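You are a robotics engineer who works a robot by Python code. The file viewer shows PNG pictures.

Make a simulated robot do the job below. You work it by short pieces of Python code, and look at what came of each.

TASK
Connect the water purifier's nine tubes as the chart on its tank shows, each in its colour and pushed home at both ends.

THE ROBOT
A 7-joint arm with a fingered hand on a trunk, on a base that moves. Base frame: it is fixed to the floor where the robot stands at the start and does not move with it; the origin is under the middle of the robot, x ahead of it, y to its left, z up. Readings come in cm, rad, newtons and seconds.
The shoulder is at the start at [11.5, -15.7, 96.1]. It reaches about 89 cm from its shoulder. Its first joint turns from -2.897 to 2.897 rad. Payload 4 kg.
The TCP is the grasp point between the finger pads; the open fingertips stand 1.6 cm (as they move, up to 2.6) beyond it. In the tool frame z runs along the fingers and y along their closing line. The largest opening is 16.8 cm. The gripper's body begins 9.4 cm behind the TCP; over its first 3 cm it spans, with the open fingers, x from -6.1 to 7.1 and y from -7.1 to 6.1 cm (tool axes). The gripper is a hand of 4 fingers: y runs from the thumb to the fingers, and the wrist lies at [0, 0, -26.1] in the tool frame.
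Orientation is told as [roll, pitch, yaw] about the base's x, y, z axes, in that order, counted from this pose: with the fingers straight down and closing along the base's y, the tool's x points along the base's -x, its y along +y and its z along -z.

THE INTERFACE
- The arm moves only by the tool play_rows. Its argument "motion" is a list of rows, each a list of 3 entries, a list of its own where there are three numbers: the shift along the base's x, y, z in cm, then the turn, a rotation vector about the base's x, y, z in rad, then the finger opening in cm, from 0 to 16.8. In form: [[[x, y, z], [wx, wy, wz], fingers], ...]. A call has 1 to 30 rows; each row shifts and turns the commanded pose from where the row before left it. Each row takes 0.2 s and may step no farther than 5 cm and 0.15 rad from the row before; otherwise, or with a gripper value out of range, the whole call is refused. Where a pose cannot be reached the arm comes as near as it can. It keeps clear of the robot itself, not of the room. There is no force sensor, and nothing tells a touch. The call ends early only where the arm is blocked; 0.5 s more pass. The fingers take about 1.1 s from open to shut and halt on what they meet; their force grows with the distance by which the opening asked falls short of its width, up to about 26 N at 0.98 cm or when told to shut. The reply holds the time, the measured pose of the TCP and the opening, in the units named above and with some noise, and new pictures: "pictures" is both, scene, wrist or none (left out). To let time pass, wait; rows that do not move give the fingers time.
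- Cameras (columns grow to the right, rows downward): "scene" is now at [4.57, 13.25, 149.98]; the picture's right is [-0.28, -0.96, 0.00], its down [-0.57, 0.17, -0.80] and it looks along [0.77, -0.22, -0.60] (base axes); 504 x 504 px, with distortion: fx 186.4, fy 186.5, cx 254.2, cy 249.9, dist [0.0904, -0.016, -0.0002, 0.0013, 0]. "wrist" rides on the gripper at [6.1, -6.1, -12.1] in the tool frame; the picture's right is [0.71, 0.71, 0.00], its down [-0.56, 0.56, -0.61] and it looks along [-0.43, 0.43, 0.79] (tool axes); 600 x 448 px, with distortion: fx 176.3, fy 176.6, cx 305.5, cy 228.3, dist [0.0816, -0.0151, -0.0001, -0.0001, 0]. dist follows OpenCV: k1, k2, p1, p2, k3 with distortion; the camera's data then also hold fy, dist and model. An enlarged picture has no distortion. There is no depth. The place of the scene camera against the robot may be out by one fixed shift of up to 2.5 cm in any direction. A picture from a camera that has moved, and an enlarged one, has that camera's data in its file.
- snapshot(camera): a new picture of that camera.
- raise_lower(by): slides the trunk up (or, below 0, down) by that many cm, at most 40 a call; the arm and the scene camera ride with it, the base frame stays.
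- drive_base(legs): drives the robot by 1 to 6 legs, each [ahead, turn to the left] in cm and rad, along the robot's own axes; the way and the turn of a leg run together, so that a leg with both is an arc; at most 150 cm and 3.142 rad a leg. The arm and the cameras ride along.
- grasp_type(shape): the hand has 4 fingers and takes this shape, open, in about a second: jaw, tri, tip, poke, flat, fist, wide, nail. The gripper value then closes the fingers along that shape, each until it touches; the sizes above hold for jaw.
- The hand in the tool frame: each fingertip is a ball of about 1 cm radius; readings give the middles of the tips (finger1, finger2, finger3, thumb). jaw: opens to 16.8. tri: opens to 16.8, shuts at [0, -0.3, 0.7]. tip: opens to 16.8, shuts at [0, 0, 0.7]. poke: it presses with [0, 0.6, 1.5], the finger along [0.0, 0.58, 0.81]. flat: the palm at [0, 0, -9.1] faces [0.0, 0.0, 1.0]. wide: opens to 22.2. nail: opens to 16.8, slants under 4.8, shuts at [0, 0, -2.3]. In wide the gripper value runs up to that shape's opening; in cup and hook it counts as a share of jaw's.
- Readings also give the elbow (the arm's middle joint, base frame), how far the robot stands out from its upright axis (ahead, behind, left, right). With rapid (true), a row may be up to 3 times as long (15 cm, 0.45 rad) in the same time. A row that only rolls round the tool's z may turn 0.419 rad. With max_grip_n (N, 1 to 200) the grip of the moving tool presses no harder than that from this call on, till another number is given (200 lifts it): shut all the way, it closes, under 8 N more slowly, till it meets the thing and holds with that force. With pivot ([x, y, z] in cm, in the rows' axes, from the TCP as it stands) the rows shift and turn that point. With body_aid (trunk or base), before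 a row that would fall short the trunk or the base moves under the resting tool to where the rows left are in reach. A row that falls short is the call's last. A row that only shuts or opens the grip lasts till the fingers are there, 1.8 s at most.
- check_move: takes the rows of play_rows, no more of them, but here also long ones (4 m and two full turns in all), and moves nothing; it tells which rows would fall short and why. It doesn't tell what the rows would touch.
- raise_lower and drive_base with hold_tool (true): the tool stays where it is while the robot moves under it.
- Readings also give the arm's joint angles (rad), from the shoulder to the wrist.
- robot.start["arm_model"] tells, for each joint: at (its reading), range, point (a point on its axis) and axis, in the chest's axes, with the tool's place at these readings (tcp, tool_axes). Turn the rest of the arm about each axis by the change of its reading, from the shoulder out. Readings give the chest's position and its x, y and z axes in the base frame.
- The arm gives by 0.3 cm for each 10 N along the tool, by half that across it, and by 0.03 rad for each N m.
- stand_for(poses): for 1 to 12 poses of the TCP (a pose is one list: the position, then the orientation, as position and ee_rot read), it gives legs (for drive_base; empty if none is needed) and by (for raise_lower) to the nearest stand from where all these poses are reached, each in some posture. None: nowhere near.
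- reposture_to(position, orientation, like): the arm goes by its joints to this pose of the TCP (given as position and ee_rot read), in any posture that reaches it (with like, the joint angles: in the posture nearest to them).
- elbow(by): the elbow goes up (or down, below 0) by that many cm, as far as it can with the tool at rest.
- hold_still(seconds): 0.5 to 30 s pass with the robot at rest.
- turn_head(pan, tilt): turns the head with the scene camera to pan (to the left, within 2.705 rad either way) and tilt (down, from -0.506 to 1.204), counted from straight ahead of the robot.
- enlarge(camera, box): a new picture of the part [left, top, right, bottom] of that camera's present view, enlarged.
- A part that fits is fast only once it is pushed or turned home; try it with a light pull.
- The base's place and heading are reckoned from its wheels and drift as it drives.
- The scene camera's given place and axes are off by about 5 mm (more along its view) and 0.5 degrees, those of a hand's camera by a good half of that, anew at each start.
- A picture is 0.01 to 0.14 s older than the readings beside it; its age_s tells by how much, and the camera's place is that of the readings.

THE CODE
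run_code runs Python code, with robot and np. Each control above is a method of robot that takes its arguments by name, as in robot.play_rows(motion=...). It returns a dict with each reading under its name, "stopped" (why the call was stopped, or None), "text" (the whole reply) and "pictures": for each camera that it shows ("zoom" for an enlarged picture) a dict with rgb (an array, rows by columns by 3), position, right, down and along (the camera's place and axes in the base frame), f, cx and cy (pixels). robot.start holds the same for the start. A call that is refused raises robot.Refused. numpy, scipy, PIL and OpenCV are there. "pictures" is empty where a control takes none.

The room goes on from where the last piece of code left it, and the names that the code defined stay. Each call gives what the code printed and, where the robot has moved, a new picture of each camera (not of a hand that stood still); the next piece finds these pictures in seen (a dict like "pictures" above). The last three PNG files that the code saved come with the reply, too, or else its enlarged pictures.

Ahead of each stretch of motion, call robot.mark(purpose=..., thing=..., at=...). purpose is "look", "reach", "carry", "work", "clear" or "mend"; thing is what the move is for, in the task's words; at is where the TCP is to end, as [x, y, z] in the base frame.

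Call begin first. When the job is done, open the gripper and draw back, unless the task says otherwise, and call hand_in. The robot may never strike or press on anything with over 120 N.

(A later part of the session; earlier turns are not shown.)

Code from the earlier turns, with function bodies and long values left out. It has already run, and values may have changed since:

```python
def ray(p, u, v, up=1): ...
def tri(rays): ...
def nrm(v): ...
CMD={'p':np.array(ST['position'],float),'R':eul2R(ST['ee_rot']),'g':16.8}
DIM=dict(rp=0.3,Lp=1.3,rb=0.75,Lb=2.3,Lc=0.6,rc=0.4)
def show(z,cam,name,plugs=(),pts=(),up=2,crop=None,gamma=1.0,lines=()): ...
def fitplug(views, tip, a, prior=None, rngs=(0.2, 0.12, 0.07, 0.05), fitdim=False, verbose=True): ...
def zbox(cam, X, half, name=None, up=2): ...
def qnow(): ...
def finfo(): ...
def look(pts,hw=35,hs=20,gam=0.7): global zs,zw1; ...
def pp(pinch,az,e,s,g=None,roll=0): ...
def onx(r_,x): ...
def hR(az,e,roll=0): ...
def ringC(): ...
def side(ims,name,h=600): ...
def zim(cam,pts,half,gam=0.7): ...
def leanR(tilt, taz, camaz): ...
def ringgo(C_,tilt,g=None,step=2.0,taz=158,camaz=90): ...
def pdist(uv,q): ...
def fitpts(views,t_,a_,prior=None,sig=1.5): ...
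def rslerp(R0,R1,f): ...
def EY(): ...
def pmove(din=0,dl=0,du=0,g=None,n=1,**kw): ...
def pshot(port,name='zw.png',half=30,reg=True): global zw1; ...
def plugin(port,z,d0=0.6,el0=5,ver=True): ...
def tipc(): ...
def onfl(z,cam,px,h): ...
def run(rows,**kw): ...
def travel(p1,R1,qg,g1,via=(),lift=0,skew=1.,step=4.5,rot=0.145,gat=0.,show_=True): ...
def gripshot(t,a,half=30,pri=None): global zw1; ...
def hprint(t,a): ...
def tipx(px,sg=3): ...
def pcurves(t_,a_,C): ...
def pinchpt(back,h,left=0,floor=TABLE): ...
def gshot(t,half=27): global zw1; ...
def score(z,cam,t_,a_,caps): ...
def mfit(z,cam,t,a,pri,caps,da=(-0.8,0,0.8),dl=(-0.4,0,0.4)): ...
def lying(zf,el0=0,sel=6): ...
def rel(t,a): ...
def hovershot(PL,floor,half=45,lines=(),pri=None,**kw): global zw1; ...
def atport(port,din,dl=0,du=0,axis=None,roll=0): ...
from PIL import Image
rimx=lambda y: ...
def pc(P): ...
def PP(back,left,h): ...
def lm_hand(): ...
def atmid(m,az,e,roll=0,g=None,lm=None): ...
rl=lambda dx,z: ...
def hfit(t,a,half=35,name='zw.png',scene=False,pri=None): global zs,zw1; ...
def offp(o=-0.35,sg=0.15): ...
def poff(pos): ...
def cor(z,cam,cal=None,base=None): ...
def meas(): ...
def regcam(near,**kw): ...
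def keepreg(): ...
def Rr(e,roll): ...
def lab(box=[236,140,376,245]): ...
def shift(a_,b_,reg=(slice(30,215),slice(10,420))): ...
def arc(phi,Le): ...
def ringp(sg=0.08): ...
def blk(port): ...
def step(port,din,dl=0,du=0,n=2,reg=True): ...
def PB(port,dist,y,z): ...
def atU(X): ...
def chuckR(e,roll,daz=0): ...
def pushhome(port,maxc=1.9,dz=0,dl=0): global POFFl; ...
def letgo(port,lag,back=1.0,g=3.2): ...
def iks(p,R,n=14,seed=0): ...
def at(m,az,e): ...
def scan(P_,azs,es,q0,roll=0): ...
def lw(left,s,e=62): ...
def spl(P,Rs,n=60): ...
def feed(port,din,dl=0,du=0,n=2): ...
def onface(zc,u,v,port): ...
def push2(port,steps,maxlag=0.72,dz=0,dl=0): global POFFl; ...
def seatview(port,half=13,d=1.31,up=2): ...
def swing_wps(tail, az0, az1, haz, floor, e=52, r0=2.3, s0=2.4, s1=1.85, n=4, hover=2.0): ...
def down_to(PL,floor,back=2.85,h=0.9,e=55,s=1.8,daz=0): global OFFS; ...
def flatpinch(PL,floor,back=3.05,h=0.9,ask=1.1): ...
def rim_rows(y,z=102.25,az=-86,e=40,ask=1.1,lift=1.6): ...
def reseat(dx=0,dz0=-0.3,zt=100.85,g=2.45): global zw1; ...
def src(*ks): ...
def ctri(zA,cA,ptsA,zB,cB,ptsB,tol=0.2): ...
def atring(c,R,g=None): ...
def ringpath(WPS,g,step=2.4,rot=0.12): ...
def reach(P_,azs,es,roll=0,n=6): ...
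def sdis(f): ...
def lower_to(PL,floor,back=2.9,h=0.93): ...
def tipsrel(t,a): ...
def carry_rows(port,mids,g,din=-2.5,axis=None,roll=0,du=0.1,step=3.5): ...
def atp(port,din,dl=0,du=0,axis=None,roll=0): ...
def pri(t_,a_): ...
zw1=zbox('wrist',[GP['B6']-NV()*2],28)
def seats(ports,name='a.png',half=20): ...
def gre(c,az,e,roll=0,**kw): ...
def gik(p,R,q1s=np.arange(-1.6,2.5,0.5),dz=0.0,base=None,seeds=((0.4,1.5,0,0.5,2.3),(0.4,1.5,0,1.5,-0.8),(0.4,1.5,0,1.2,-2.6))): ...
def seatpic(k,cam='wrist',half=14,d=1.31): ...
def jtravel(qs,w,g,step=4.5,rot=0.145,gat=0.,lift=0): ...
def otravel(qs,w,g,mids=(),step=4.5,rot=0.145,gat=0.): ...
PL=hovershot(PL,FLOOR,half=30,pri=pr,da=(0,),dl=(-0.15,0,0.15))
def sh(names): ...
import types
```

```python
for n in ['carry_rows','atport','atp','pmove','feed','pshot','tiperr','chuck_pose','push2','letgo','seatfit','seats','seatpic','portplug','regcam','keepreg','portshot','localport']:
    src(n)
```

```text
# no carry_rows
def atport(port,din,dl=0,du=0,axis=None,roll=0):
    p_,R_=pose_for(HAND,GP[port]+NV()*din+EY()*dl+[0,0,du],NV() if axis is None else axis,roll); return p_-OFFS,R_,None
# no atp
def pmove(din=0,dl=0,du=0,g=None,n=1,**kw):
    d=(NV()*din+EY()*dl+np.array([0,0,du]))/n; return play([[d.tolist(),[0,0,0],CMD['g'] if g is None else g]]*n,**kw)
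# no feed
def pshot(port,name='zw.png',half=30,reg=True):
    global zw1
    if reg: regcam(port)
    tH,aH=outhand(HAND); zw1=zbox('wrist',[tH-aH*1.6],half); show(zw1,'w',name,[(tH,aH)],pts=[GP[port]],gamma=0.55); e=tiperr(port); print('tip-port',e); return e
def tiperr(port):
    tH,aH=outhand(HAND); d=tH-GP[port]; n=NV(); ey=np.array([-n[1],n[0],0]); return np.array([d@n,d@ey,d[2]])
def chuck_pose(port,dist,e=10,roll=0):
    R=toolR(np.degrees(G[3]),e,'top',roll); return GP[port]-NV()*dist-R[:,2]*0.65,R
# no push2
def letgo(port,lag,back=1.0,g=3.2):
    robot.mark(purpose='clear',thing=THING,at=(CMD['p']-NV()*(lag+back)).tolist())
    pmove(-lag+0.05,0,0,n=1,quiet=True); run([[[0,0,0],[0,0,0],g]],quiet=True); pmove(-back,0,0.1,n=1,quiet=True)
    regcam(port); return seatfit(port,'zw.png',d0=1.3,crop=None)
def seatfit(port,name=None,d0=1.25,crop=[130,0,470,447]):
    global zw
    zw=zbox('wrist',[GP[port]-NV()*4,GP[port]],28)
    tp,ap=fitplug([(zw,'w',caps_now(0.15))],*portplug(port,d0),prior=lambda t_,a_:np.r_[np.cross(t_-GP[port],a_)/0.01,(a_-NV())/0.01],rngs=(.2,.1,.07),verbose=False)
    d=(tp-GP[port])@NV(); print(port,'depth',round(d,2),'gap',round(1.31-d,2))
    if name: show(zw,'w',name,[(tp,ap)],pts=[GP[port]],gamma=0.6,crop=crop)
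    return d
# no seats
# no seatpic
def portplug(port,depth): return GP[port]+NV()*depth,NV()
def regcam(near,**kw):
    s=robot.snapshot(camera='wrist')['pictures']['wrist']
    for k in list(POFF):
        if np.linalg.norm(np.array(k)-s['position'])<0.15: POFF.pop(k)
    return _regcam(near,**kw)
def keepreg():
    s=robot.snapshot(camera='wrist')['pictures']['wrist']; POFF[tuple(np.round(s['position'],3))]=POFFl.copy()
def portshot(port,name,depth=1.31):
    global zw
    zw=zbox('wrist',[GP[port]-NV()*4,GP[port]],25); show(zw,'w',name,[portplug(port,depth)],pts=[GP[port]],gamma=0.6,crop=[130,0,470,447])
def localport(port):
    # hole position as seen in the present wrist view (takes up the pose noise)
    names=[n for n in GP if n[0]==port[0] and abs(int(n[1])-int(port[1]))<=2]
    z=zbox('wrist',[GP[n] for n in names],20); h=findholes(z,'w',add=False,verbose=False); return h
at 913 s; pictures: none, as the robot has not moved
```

```python
import dis
def cd(fn):
    def one(co,ind=''):
        out=[];ln=None
        for i in dis.get_instructions(co):
            if i.opname in('RESUME','PRECALL','PUSH_NULL','COPY_FREE_VARS','MAKE_CELL','CACHE','EXTENDED_ARG','LOAD_CLOSURE','NOP'): continue
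            o=i.opname; a=i.argrepr.replace('NULL + ','').replace('NULL|self + ','').replace(' + NULL|self','').replace(' + NULL','')
            if o.startswith('LOAD_') and 'code object' not in a: s=('.' if o in('LOAD_ATTR','LOAD_METHOD') else '')+a
            elif o.startswith('STORE_'): s='->'+a+';'
            elif o=='BINARY_OP' or o=='COMPARE_OP': s=a
            elif o=='BINARY_SUBSCR': s='[]'
            elif o.startswith('CALL'): s='call%s'%i.arg
            elif o=='KW_NAMES': s='kw'+str(co.co_consts[i.arg])
            elif o=='POP_TOP': s=';'
            elif 'code object' in a: s='<fn>'
            else: s=o.lower().replace('build_','')+(str(i.arg) if i.arg is not None else '')
            out.append(s)
        print(ind+co.co_name+':',' '.join(out))
        for c in co.co_consts:
            if hasattr(c,'co_code'): one(c,ind+'   ')
    one(fn.__code__)
for n in ['otravel','reach','gik','gre','ringpath','atring','down_to','lower_to','rim_rows','reseat','carry_rows','atp','feed','push2','tipsrel']: cd(globals()[n])
```

```text
one 10 slice3 [] get_iter p_ R_ swap3 list0 swap2 get_iter for_iter7 unpack_sequence2 ->p_, R_; p_ list_append2 jump_backward9 end_for ; swap3 ->R_; ->p_; call1 .round 1 call1 .tolist call0 call4 ; print 'lowest' poses None None 10 slice3 [] get_iter p_ R_ swap3 list0 swap2 get_iter for_iter45 unpack_sequence2 ->p_, R_; round float lowest p_, R_ capsarr 1.8 call1 call3 call1 1 call2 list_append2 jump_backward47 end_for ; swap3 ->R_; ->p_; call2 ; poses2rows poses, g step, rot gat ('step', 'rot', 'gat') call5 ->rows; chk rows call1 ->r; rows 'every row' r 'text' [] contains_op0 tuple2 return_value swap2 ; swap2 ->q; reraise0 swap2 ; swap3 ->R_; ->p_; reraise0 swap2 ; swap3 ->p_; ->f; reraise0 swap2 ; swap3 ->p_; ->f; reraise0 swap2 ;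 swap2 ->i; reraise0 swap2 ; swap3 ->R_; ->p_; reraise0 swap2 ; swap3 ->R_; ->p_; reraise0
reach: azs get_iter for_iter154 ->az; list0 ->o; es get_iter for_iter114 ->e; iks np .array P_ float call2 hR az, e roll call3 n ('n',) call3 ->qs, o; .append 'e%d:%s' e, qs to_bool pop_jump_if_false39 np .round qs 0 [] 1 call2 .tolist call0 jump_forward1 'x' tuple2 % call1 ; jump_backward116 end_for ; print P_ 'az' az ' ' .join o call1 call4 ; jump_backward156 end_for ; return_const0
gik: chestT call0 unpack_sequence2 ->c, C; c 0 0 dz list3 + ->c; base pop_jump_if_none88 np .array base 0 [] base 1 [] c 2 [] list3 call1 ->c; rv np .array 0 0 np .radians base 2 [] call1 list3 call1 call1 ->C; C .T np .array p float call2 c - @ ->pl; C .T R @ ->Rl; list0 ->out; pl Rl None None slice2 2 tuple2 [] 26 * - ->wr; q1s get_iter for_iter415 ->q1; fk np .r_ q1 0 0 1 0 0 0 tuple7 [] True call2 2 [] 2 [] ->sh; np .linalg .norm wr sh - call1 ->d; d 64 bool(>) pop_jump_if_true6 d 12 bool(<) pop_jump_if_false2 jump_backward94 q1 sh wr tuple3 <fn> make_function set_function_attribute8 ->h; np .arange -2.3 2.31 0.2 call3 ->q2s, q2s; np .argmin q2s get_iter x swap2 list0 swap2 get_iter for_iter10 ->x, h; x call1 list_append2 jump_backward12 end_for ; swap2 ->x; call1 [] ->q2; seeds get_iter for_iter239 ->sd; Rl pl q1 tuple3 <fn> make_function set_function_attribute8 ->f; least_squares f np .r_ q2, sd tuple2 [] QR 1 None slice2 0 tuple2 [] 0.005 + QR 1 None slice2 1 tuple2 [] 0.005 - tuple2 30 ('bounds', 'max_nfev') call4 ->s; np .linalg .norm s .fun call1 0.08 bool(<) pop_jump_if_true2 jump_backward118 np .r_ q1 s .x tuple2 [] ->q; out .append float np .minimum q QR None None slice2 0 tuple2 [] - QR None None slice2 1 tuple2 [] q - call2 .min call0 call1 q tuple2 call1 ; jump_backward241 end_for ; jump_backward418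 end_for ; sorted out <fn> make_function ('key',) call2 return_value swap2 ; swap2 ->x; reraise0
   h: fk np .r_ q1 q2 0.4 1.5 0 0 0 tuple7 [] True call2 2 [] 4 [] sh - ->w_; nrm w_ None 2 binary_slice call1 unary_negative nrm wr sh - None 2 binary_slice call1 @ return_value
   f: fk np .r_ q1 x tuple2 [] call1 unpack_sequence2 ->a, b; np .r_ a pl - 20 Rot .from_matrix b Rl .T @ call1 .as_rotvec call0 * tuple2 [] return_value
   <lambda>: o 0 [] unary_negative return_value
gre: gik c hR az, e roll call3 tuple2 map0 kw dict_merge1 call1 ->o, o; to_bool pop_jump_if_true2 'x' return_value '%.2f %s n%d' o 0 [] 0 [] o 0 [] 1 [] .round 1 call1 .tolist call0 len o call1 tuple3 % return_value
ringpath: CMD 'p' [] .copy call0 list1 ->P; CMD 'R' [] list1 ->Rs; qnow call0 ->q; WPS get_iter for_iter175 unpack_sequence3 ->c, az; ->e; atring c hR az, e call2 call2 unpack_sequence3 ->p_, R_; ->_, P; .append p_ call1 ; Rs .append R_ call1 ; IK p_, R_ q call3 unpack_sequence2 ->q, er; print c, q .round 2 call1 er np .linalg .norm np .array c call1 TL - call1 .round 1 call1 call4 ; jump_backward177 end_for ; poses2rows spl P, Rs call2 None step, rot ('step', 'rot') call4 ->rows; rows get_iter for_iter7 ->r_, g; r_ 2 ->; jump_backward9 end_for ; chk rows call1 ->r; rows 'every row' r 'text' [] contains_op0 tuple2 return_value
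atring: np .array c float call2 R None None slice2 2 tuple2 [] 0.62 * - OFFS - R, g tuple3 return_value
down_to: PL unpack_sequence2 ->t, a; nrm a list0 (1, 1, 0) list_extend1 * call1 ->ah; np .degrees np .arctan2 a 1 [] a 0 [] call2 call1 daz + ->az; meas call0 0 [] CMD 'p' [] - ->OFFS; t, ah back * - ->m, floor; h + m 2 ->; pp m, az e, s 3.15 call5 return_value
lower_to: PL unpack_sequence2 ->t, a; nrm a list0 (1, 1, 0) list_extend1 * call1 ->ah, t; ah, back * - ->m, floor; h + m 2 ->; m lowmid call0 - ->d; CMD 'g' [] ->g; run d list0 (1, 1, 0.2) list_extend1 * .tolist call0 list0 (0, 0, 0) list_extend1 g list3 0 0 d 2 [] 0.35 * list3 list0 (0, 0, 0) list_extend1 g list3 0 0 d 2 [] 0.3 * list3 list0 (0, 0, 0) list_extend1 g list3 0 0 d 2 [] 0.15 * list3 list0 (0, 0, 0) list_extend1 g list3 list4 8 True ('max_grip_n', 'quiet') call3 ; print 'down' lowmid call0 rel t, a call2 meas call0 0 [] CMD 'p' [] - .round 2 call1 call4 ; return_const0
rim_rows: atmid rimx y call1 0.28 + y, z list3 az, e lmq ('lm',) call4 unpack_sequence3 ->p_, R_; ->_; CMD 'p' [] 0 0 lift list3 + ->up; max up 2 [] p_ 2 [] call2 0.6 + ->top; up, p_ + 2 / ->mid, top; mid 2 ->; CMD 'g' [] ->CMD_g, ask; CMD 'g' ->; mkrows up None ask 0.8 tuple4 mid rslerp CMD 'R' [] R_ 0.5 call3 ask 2.5 tuple4 p_, R_ ask 2.0 tuple4 list3 call1 ->rr, CMD_g; CMD 'g' ->; rr, p_ tuple2 return_value
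reseat: run dx 0 dz0 list3 list0 (0, 0, 0) list_extend1 CMD 'g' [] list3 list1 8 True ('max_grip_n', 'quiet') call3 ; run Z g list1 + list1 2 True ('max_grip_n', 'quiet') call3 ; zt lowmid call0 2 [] - ->dz; run 0 0 dz 3 / list3 list0 (0, 0, 0) list_extend1 g list3 list1 3 * Z g list1 + list1 + 2 ('max_grip_n',) call2 ; finfo call0 ; print lowmid call0 call1 ; zbox 'wrist' lowmid call0 list1 38 call3 ->zw1; show zw1 'w' 'zw.png' 0.5 ('gamma',) call4 return_value
carry_rows: atport port, din 0 du, axis roll call6 ->w; CMD 'p' [] .copy call0 list1 ->P; CMD 'R' [] list1 ->Rs; mids get_iter for_iter72 unpack_sequence3 ->p_, az; ->e, P; .append np .array p_ float call2 call1 ; Rs .append hR az, e call2 call1 ; jump_backward74 end_for ; P .append w 0 [] call1 ; Rs .append w 1 [] call1 ; poses2rows spl P, Rs call2 None step 0.14 ('step', 'rot') call4 ->rows; rows get_iter for_iter7 ->r_, g; r_ 2 ->; jump_backward9 end_for ; chk rows call1 ->r; rows 'every row' r 'text' [] contains_op0 w tuple3 return_value
atp: atport port, din dl, du axis, roll call6 unpack_sequence3 ->p_, R_; ->_, p_; dR .T R_ @ None tuple3 return_value
feed: step port, din dl, du n ('n',) call5 ->e_; print '   cmd %.2f adv %.2f' CMD 'p' [] c0 - NV call0 @ meas call0 0 [] p0 - NV call0 @ tuple2 % call1 ; e_ return_value
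push2: poff robot .snapshot 'wrist' ('camera',) call1 'pictures' [] 'wrist' [] 'position' [] call1 .copy call0 ->POFFl; robot .mark 'work' THING CMD 'p' [] NV call0 0.6 * + .tolist call0 ('purpose', 'thing', 'at') call3 ; run list0 (0, 0, 0) list_extend1 list0 (0, 0, 0) list_extend1 0.0 list3 list1 200 True ('max_grip_n', 'quiet') call3 ; keepreg call0 ; meas call0 0 [] ->p0; CMD 'p' [] .copy call0 ->c0; print 'ring' tipc call0 GP port [] - .round 2 call1 'g' ST 'gripper_width' [] call4 ; enumerate steps call1 get_iter for_iter176 unpack_sequence2 ->k, d; pmove d, k 0 bool(==) pop_jump_if_false2 dl jump_forward1 0 k 0 bool(==) pop_jump_if_false2 dz jump_forward1 0 d 0.45 bool(>) pop_jump_if_false2 2 jump_forward1 1 True ('n', 'quiet') call5 ; keepreg call0 ; meas call0 0 [] p0 - NV call0 @ ->a_; CMD 'p' [] c0 - NV call0 @ ->c; print 'cmd %.2f adv %.2f lag %.2f' c, a_ c, a_ - tuple3 % 'ring' tipc call0 GP port [] - .round 2 call1 'g' ST 'gripper_width' [] call5 ; c, a_ - maxlag bool(>) pop_jump_if_true2 jump_backward173 ; c, a_ - return_value end_for ; c a_ - return_value
tipsrel: nrm np .cross list0 (0, 0, 1) list_extend1 a call2 call1 ->l; np .cross a, l call2 ->u; tipsW call0 t - ->d; np .c_ d unary_negative a @ d, l @ d, u @ tuple3 [] ->o; print 'tips back,left,up' o .round 2 call1 .tolist call0 'dist' np .hypot o None None slice2 1 tuple2 [] o None None slice2 2 tuple2 [] call2 .round 2 call1 call4 ; return_const0
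at 913 s; pictures: none, as the robot has not moved
```

```python
cd(otravel); cd(step)
pts=[('tip',(642,3)),('end',(625,658)),('end',(556,672)),('end',(695,672)),('side',(514,490)),('side',(518,545)),('side',(733,570)),('cone',(537,615)),('cone',(713,625))]
print(list(pcurves(PL[0],PL[1],np.array([0,0,150.])).keys())); print(PL, zw1['rgb'].shape)
im=show(zw1,'w','zw.png',gamma=0.5)
s=robot.snapshot(camera='scene')['pictures']['scene']; Image.fromarray(s['rgb']).resize((1008,1008),Image.BICUBIC).save('a.png')
```

```text
otravel: IK w 0 [] w 1 [] qs -1 [] call3 unpack_sequence2 ->q1, er; jposes qnow call0 list1 qs None -1 binary_slice get_iter q swap2 list0 swap2 get_iter for_iter24 ->q; np .array q call1 list_append2 jump_backward26 end_for ; swap2 ->q; + q1 list1 + w 0 [] w 1 [] tuple2 81 ('end', 'n') call3 ->poses; Rot .from_matrix np .array poses get_iter p_ R_ swap3 list0 swap2 get_iter for_iter7 unpack_sequence2 ->p_, R_; R_ list_append2 jump_backward9 end_for ; swap3 ->R_; ->p_; call1 call1 ->Rs; np .r_ 0 np .cumsum Rs 1 None binary_slice Rs None -1 binary_slice .inv call0 * .magnitude call0 call1 tuple2 [] ->s, s; s -1 [] /= ->s; 0 list1 mids get_iter f p_ swap3 list0 swap2 get_iter for_iter7 unpack_sequence2 ->f, p_; f list_append2 jump_backward9 end_for ; swap3 ->p_; ->f; + 1 list1 + ->fs; CubicSpline fs np .array CMD 'p' [] list1 mids get_iter f p_ swap3 list0 swap2 get_iter for_iter7 unpack_sequence2 ->f, p_; p_ list_append2 jump_backward9 end_for ; swap3 ->p_; ->f; + w 0 [] list1 + float call2 'natural' ('bc_type',) call3 s call1 ->P; range 81 call1 get_iter i swap2 list0 swap2 get_iter for_iter16 ->i; P i [] poses i [] 1 [] tuple2 list_append2 jump_backward18 end_for ; ->poses; ->i; print 'q1' q1 .round 2 call1 er np .array poses None None 10 slice3 [] get_iter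 p_ R_ swap3 list0 swap2 get_iter for_iter7 unpack_sequence2 ->p_, R_; p_ list_append2 jump_backward9 end_for ; swap3 ->R_; ->p_; call1 .round 1 call1 .tolist call0 call4 ; print 'lowest' poses None None 10 slice3 [] get_iter p_ R_ swap3 list0 swap2 get_iter for_iter45 unpack_sequence2 ->p_, R_; round float lowest p_, R_ capsarr 1.8 call1 call3 call1 1 call2 list_append2 jump_backward47 end_for ; swap3 ->R_; ->p_; call2 ; poses2rows poses, g step, rot gat ('step', 'rot', 'gat') call5 ->rows; chk rows call1 ->r; rows 'every row' r 'text' [] contains_op0 tuple2 return_value swap2 ; swap2 ->q; reraise0 swap2 ; swap3 ->R_; ->p_; reraise0 swap2 ; swap3 ->p_; ->f; reraise0 swap2 ; swap3 ->p_; ->f; reraise0 swap2 ; swap2 ->i; reraise0 swap2 ; swap3 ->R_; ->p_; reraise0 swap2 ; swap3 ->R_; ->p_; reraise0
step: pmove din, dl du, n True ('n', 'quiet') call5 ; reg to_bool pop_jump_if_false11 regcam port False ('verbose',) call2 pop_jump_if_not_none10 keepreg call0 ; tiperr port call1 ->e_; print 'tip' e_ .round 2 call1 'lag' meas call0 0 [] CMD 'p' [] - .round 2 call1 'g' ST 'gripper_width' [] call6 ; e_ return_value
['tip', 'front', 'rear', 'end', 'side', 'pin', 'cone', 'endf']
(array([66.74, 10.85, 99.86]), array([-0.8 ,  0.47, -0.38])) (447, 600, 3)
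at 915 s; pictures: zw.png, a.png
```

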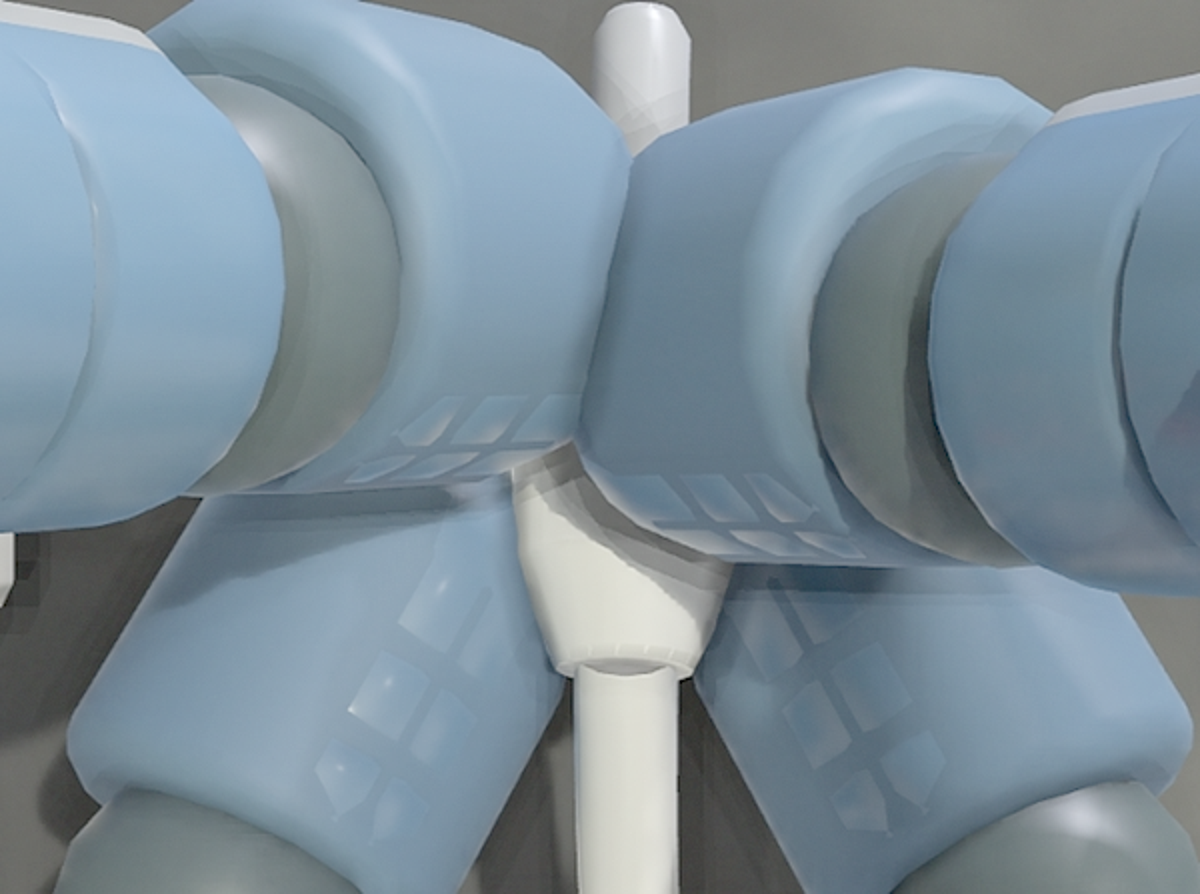

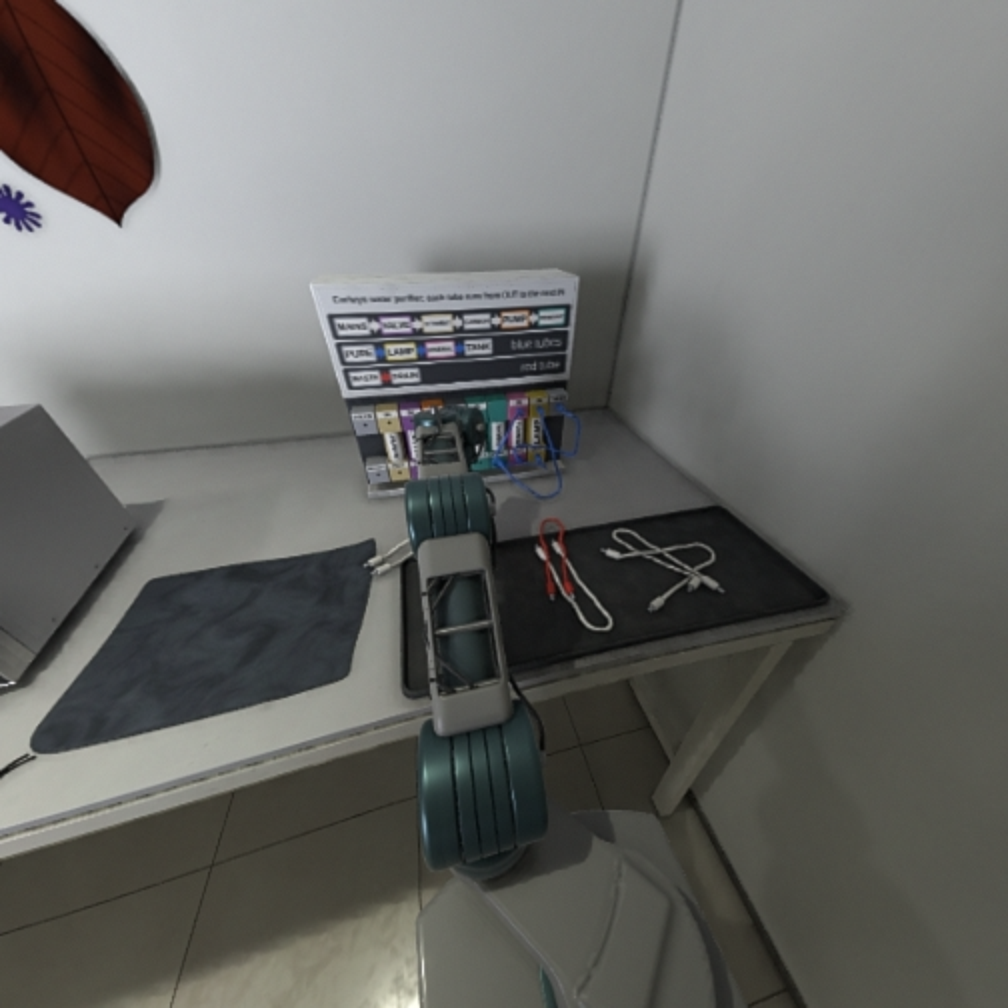

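```python
pts=[('tip',(642,3)),('end',(625,658)),('end',(556,672)),('end',(695,672)),('side',(514,490)),('side',(518,545)),('side',(733,570)),('cone',(537,615)),('cone',(713,625)),('pin',(593,60)),('pin',(691,80))]
t,a=fitpts([(zw1,'w',pts)],PL[0]+[0,0,1.5],PL[1],prior=offp(-0.55,0.08))
HAND=hprint(t,a); finfo(); tipsrel(t,a)
show(zw1,'w','zw.png',[(t,a)],gamma=0.5)
zs=zbox('scene',[[70,30,100],[95,-5,100]],20,'a.png')
w_=robot.snapshot(camera='wrist')['pictures']['wrist']; show(w_,'w','b.png',gamma=0.6)
print(CMD, qnow())
```

```text
fit [ 66.46  11.02 101.42] [149.8 -16.2] res [-0.1 -1.  -3.3 -0.7 -0.5 -4.6  7.5 -3.2  2.8  3.1 -3.6  5.2  0.4] sd [0.01 0.01 0.03] [0.15 0.7 ]
back 3.50 left 0.03 up -0.13 tip uwz [ 1.1  -0.08  3.  ] theta 42.1 lat -1.5
g 2.63 tips(u,w,z): cam side [ 0.55 -0.52  0.06] [0.9  0.9  0.02] far side [-1.26 -1.29  0.5 ] [-1.42  1.36  0.5 ] z world [103.63 102.29 102.24 103.86]
tips back,left,up [[2.54, -0.51, 1.56], [3.41, -1.3, -0.08], [3.59, 1.35, -0.19], [2.37, 0.91, 1.85]] dist [1.64 1.3  1.37 2.06]
{'p': array([ 68.86,   9.39, 102.91]), 'R': array([[-0.18,  0.87, -0.46],
       [ 0.91,  0.33,  0.26],
       [ 0.37, -0.37, -0.85]]), 'g': 0.7} [-0.68  0.74  0.76  1.    0.61  1.96 -0.97]
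at 919 s; pictures: zw.png, a.png, b.png
```

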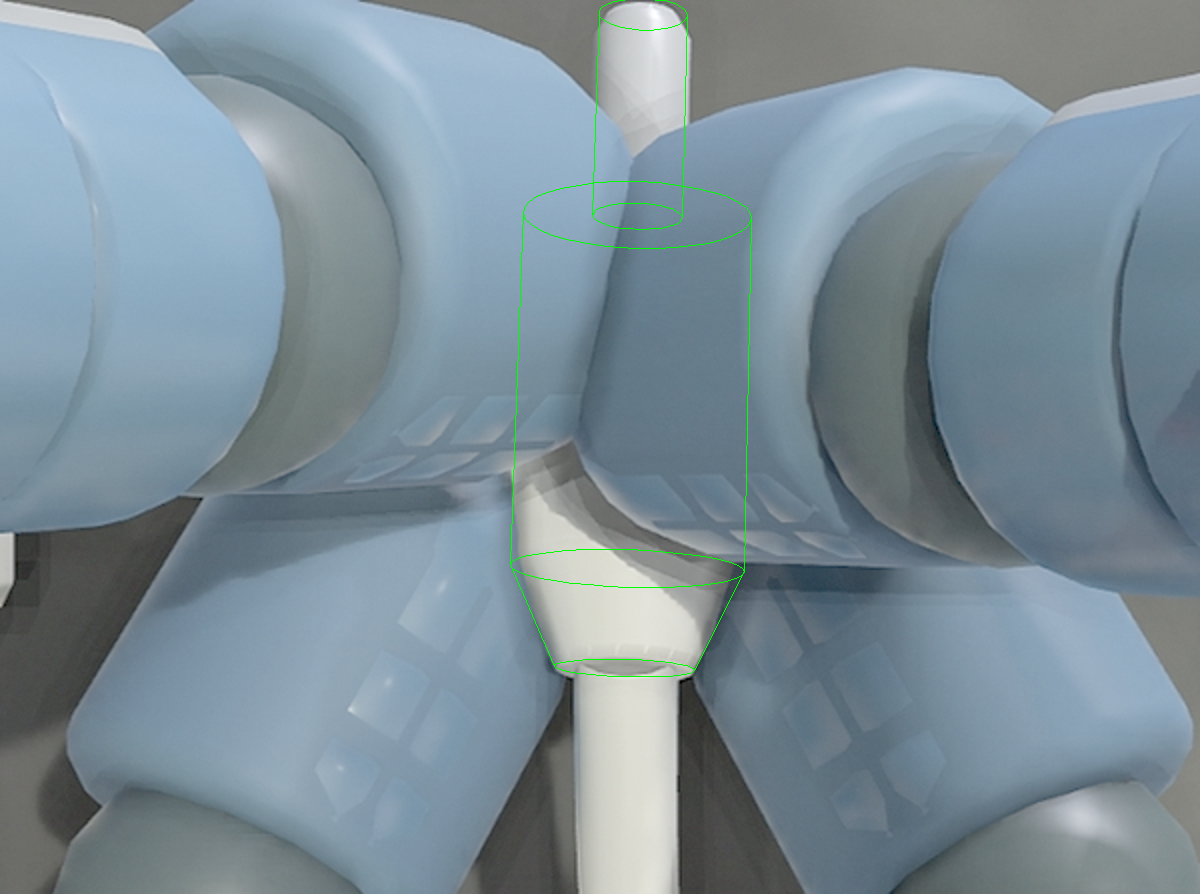

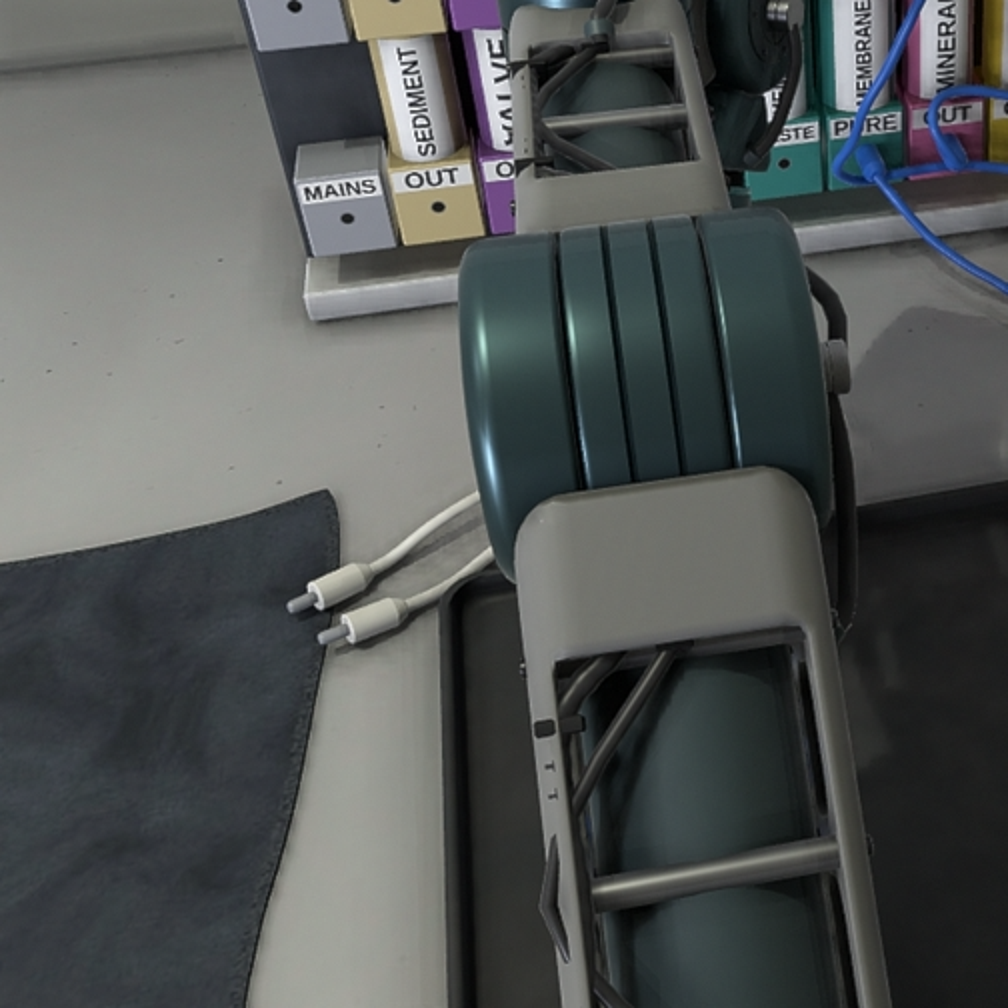

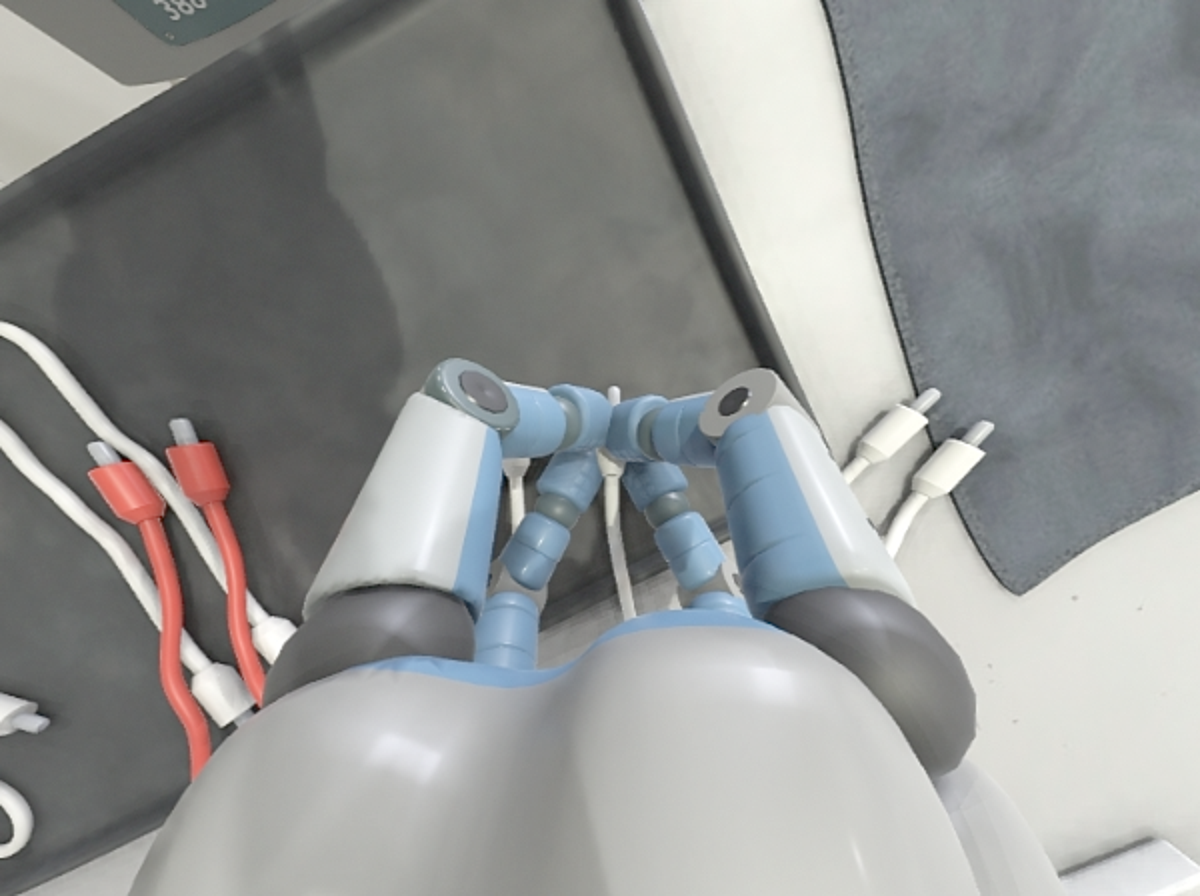

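```python
zw1=zbox('wrist',[t-a*2.0],24); print(DIM)
show(zw1,'w','zw.png',gamma=0.55,up=2)
```

```text
{'rp': 0.275, 'Lp': 1.31, 'rb': 0.702, 'Lb': 2.2, 'Lc': 0.6, 'rc': 0.42}
at 921 s; pictures: zw.png
```

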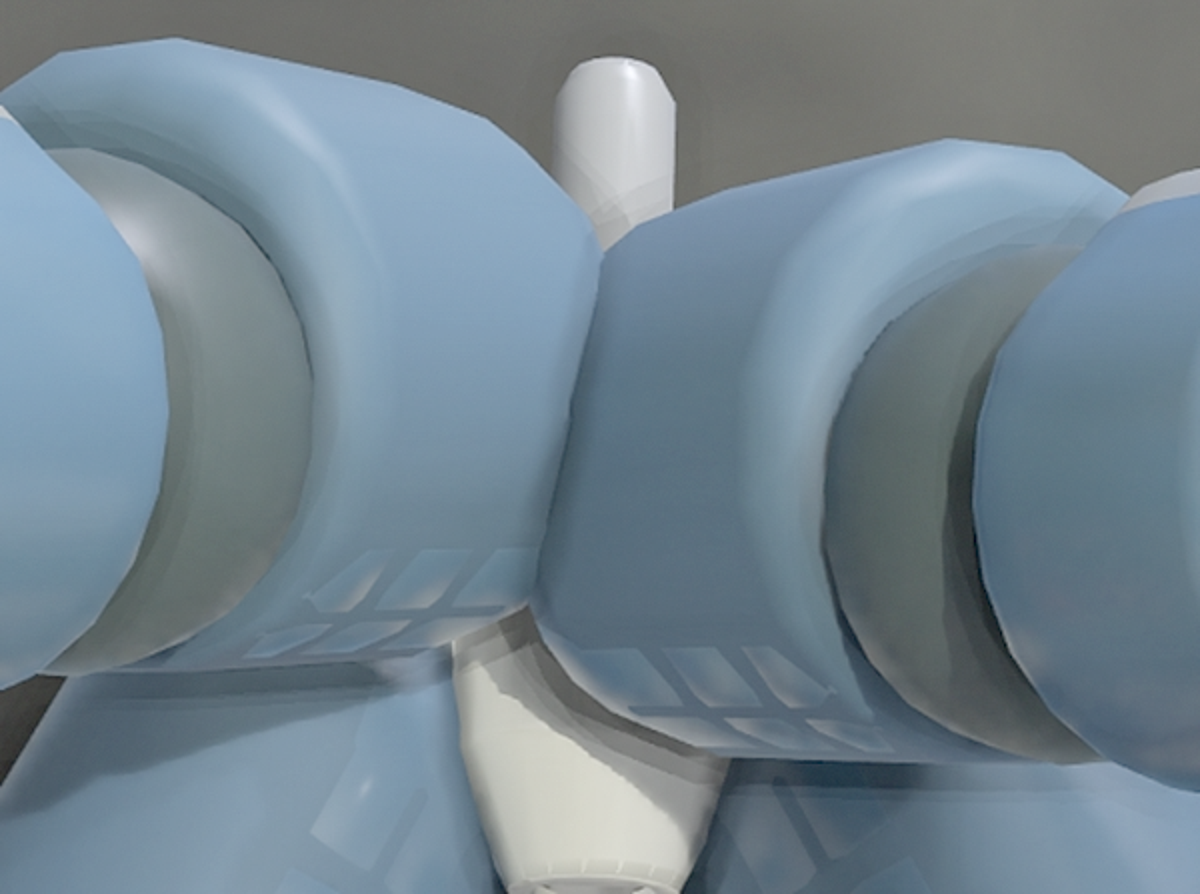

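```python
zw1=zbox('wrist',[t-a*2.1],27)
show(zw1,'w','zw.png',gamma=0.55,up=2)
```

```text
at 923 s; pictures: zw.png
```

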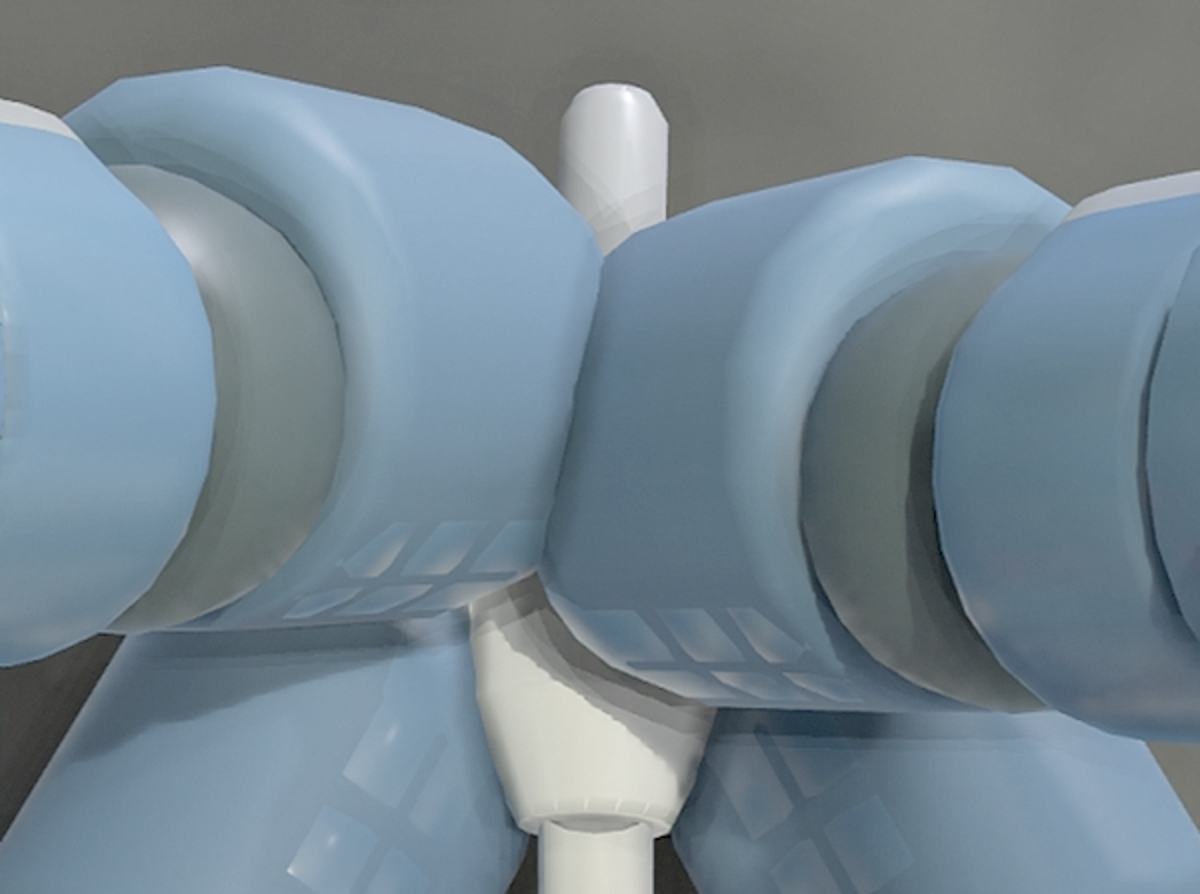

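```python
zgrip=zw1
zA=robot.enlarge(camera='wrist',box=[400,180,520,270])['pictures']['zoom']
zB=zbox('scene',[[72,23,100],[75,25,100]],8)
side([show(zA,'w','x.png',gamma=0.8),show(zB,'s','x.png',gamma=0.8)],'a.png',h=894)
show(zA,'w','b.png',gamma=1.0)
print(zB['rgb'].shape)
```

```text
(504, 504, 3)
at 925 s; pictures: x.png, b.png
```

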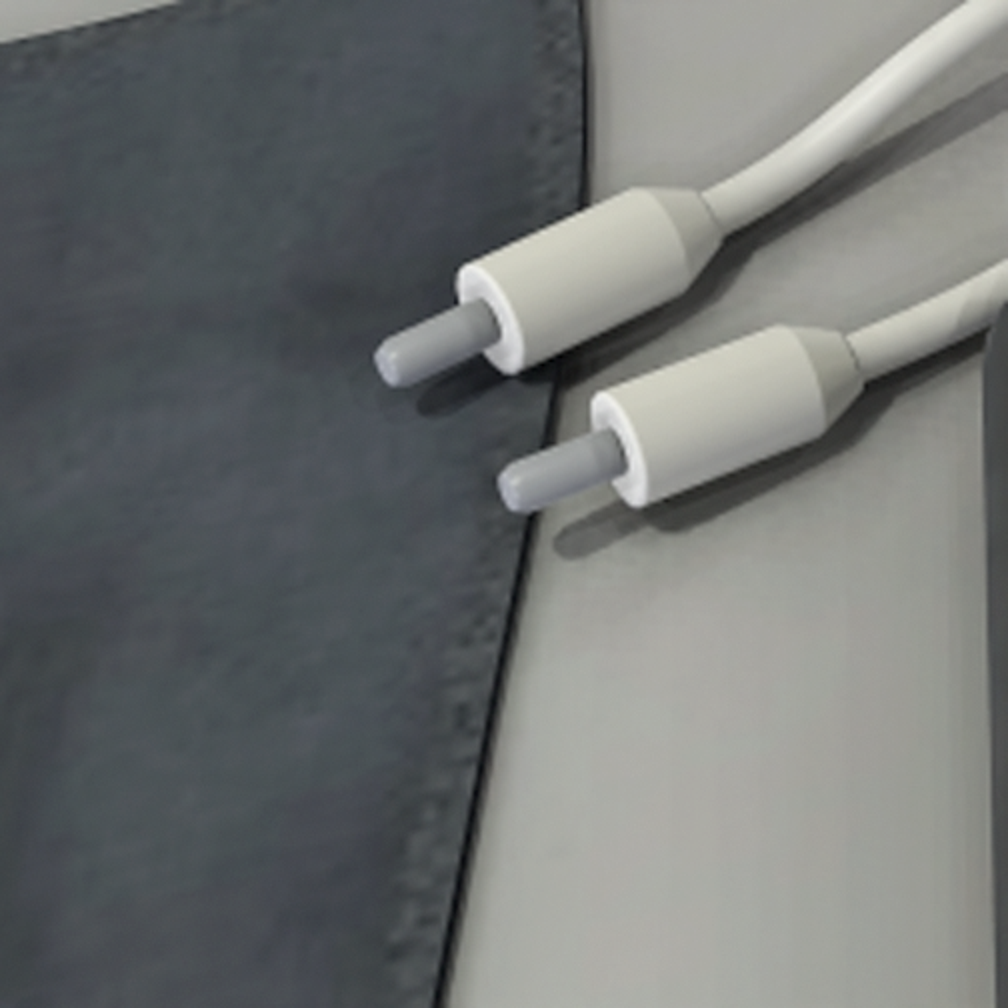

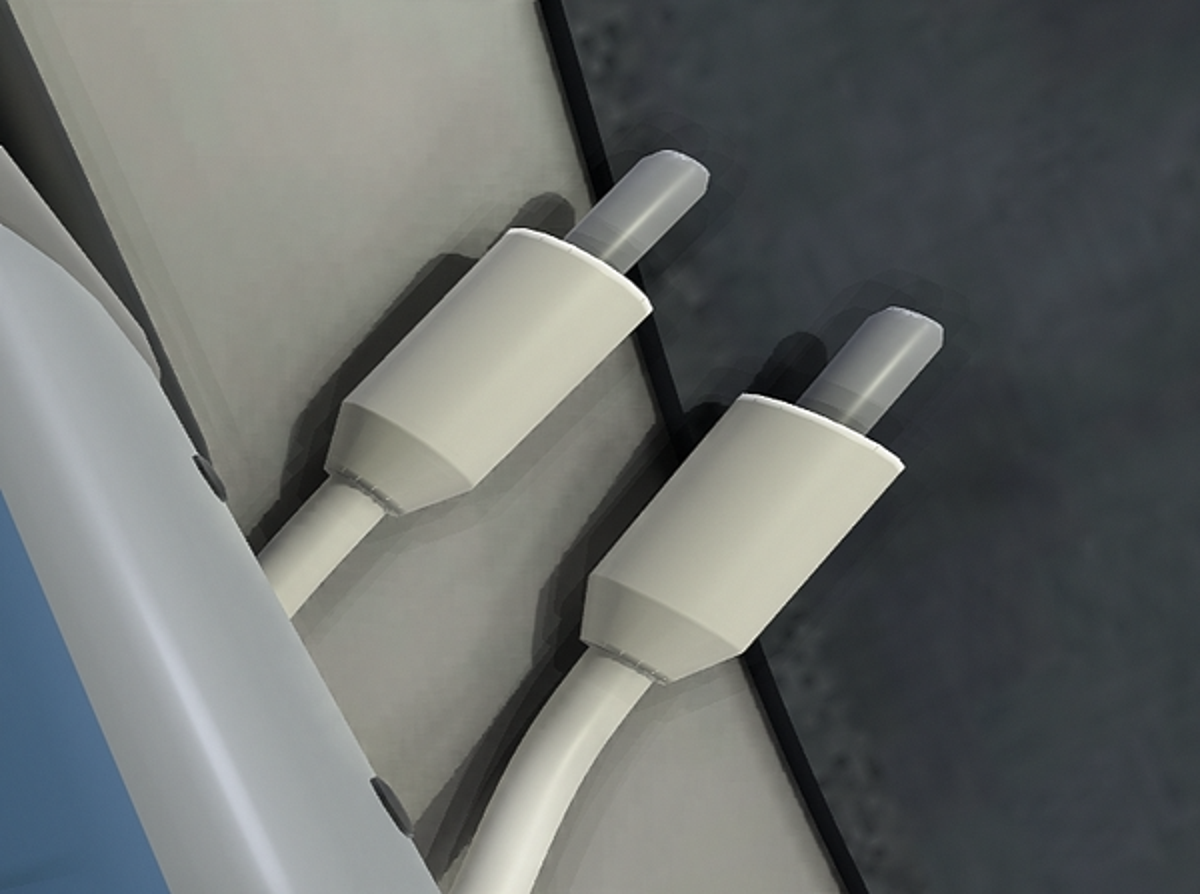

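```python
W1=[]
for pa,pb in [(((688,163),(363,493)),((508,488),(860,356))),(((918,320),(622,660)),((386,367),(718,212)))]:
    X=[tri([ray(cor(zA,'w'),*pa[k],2),ray(cor(zB,'s'),*pb[k],2)]) for k in range(2)]
    X=[x[0] if isinstance(x,tuple) else x for x in X]; print(X, np.linalg.norm(X[0]-X[1]))
    t_,a_=fitplug([(zA,'w')],X[0],nrm(X[0]-X[1]),prior=lambda t_,a_,X=X:np.r_[(t_[2]-X[0][2])/0.02,(np.arcsin(a_[2])-np.arcsin(nrm(X[0]-X[1])[2]))/0.02],fitdim=True); W1.append((t_,a_))
show(zA,'w','b.png',W1)
pts=[('tip',(612,84)),('end',(597,815)),('end',(521,827)),('end',(671,828)),('side',(471,615)),('side',(475,680)),('cone',(497,765)),('cone',(695,778))]
for pr_ in [offp(-0.5,0.08),offp(-0.5,0.5)]:
    t,a=fitpts([(zgrip,'w',pts)],t,a,prior=pr_); HAND=hprint(t,a); tipsrel(t,a)
show(zgrip,'w','zw.png',[(t,a)],gamma=0.5)
```

```text
[array([ 73.86,  24.11, 100.22]), array([75.54, 20.3 , 99.61])] 4.2040707240478215
fit tip [ 73.91  24.17 100.22] az,el [114.    8.3] n [78] med 0.21 sd [0.01 0.02 0.02] [0.51 0.84] {'Lp': 1.307, 'rb': 0.705, 'Lb': 2.237, 'rp': 0.302, 'rc': 0.408}
[array([ 76.35,  25.53, 100.11]), array([78.29, 21.83, 99.76])] 4.190691352631933
fit tip [ 76.43  25.64 100.11] az,el [119.4   6. ] n [76] med 0.25 sd [0.01 0.02 0.02] [0.94 1.17] {'Lp': 1.335, 'rb': 0.707, 'Lb': 2.226, 'rp': 0.302, 'rc': 0.414}
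fit [ 66.47  11.04 101.5 ] [149.8 -16.7] res [ 0.2 -0.5  1.6  2.1  1.6 -2.7 -2.5  4.1  3.2  0.6] sd [0.02 0.02 0.04] [0.46 0.68]
back 3.47 left 0.05 up -0.24 tip uwz [ 1.14 -0.1   2.93] theta 41.6 lat -1.6
tips back,left,up [[2.53, -0.49, 1.46], [3.38, -1.28, -0.19], [3.56, 1.37, -0.3], [2.37, 0.93, 1.75]] dist [1.54 1.29 1.41 1.98]
fit [ 66.44  11.01 101.37] [150.3 -14.1] res [-0.7 -1.5 -2.5  2.1  1.3 -2.4 -1.8  1.6  1.1  0.5] sd [0.02 0.03 0.04] [0.52 1.08]
back 3.52 left 0.04 up 0.04 tip uwz [ 1.08 -0.06  3.05] theta 44.2 lat -1.0
tips back,left,up [[2.51, -0.52, 1.7], [3.44, -1.29, 0.09], [3.6, 1.36, -0.01], [2.32, 0.91, 1.99]] dist [1.78 1.29 1.36 2.18]
at 928 s; pictures: b.png, zw.png
```

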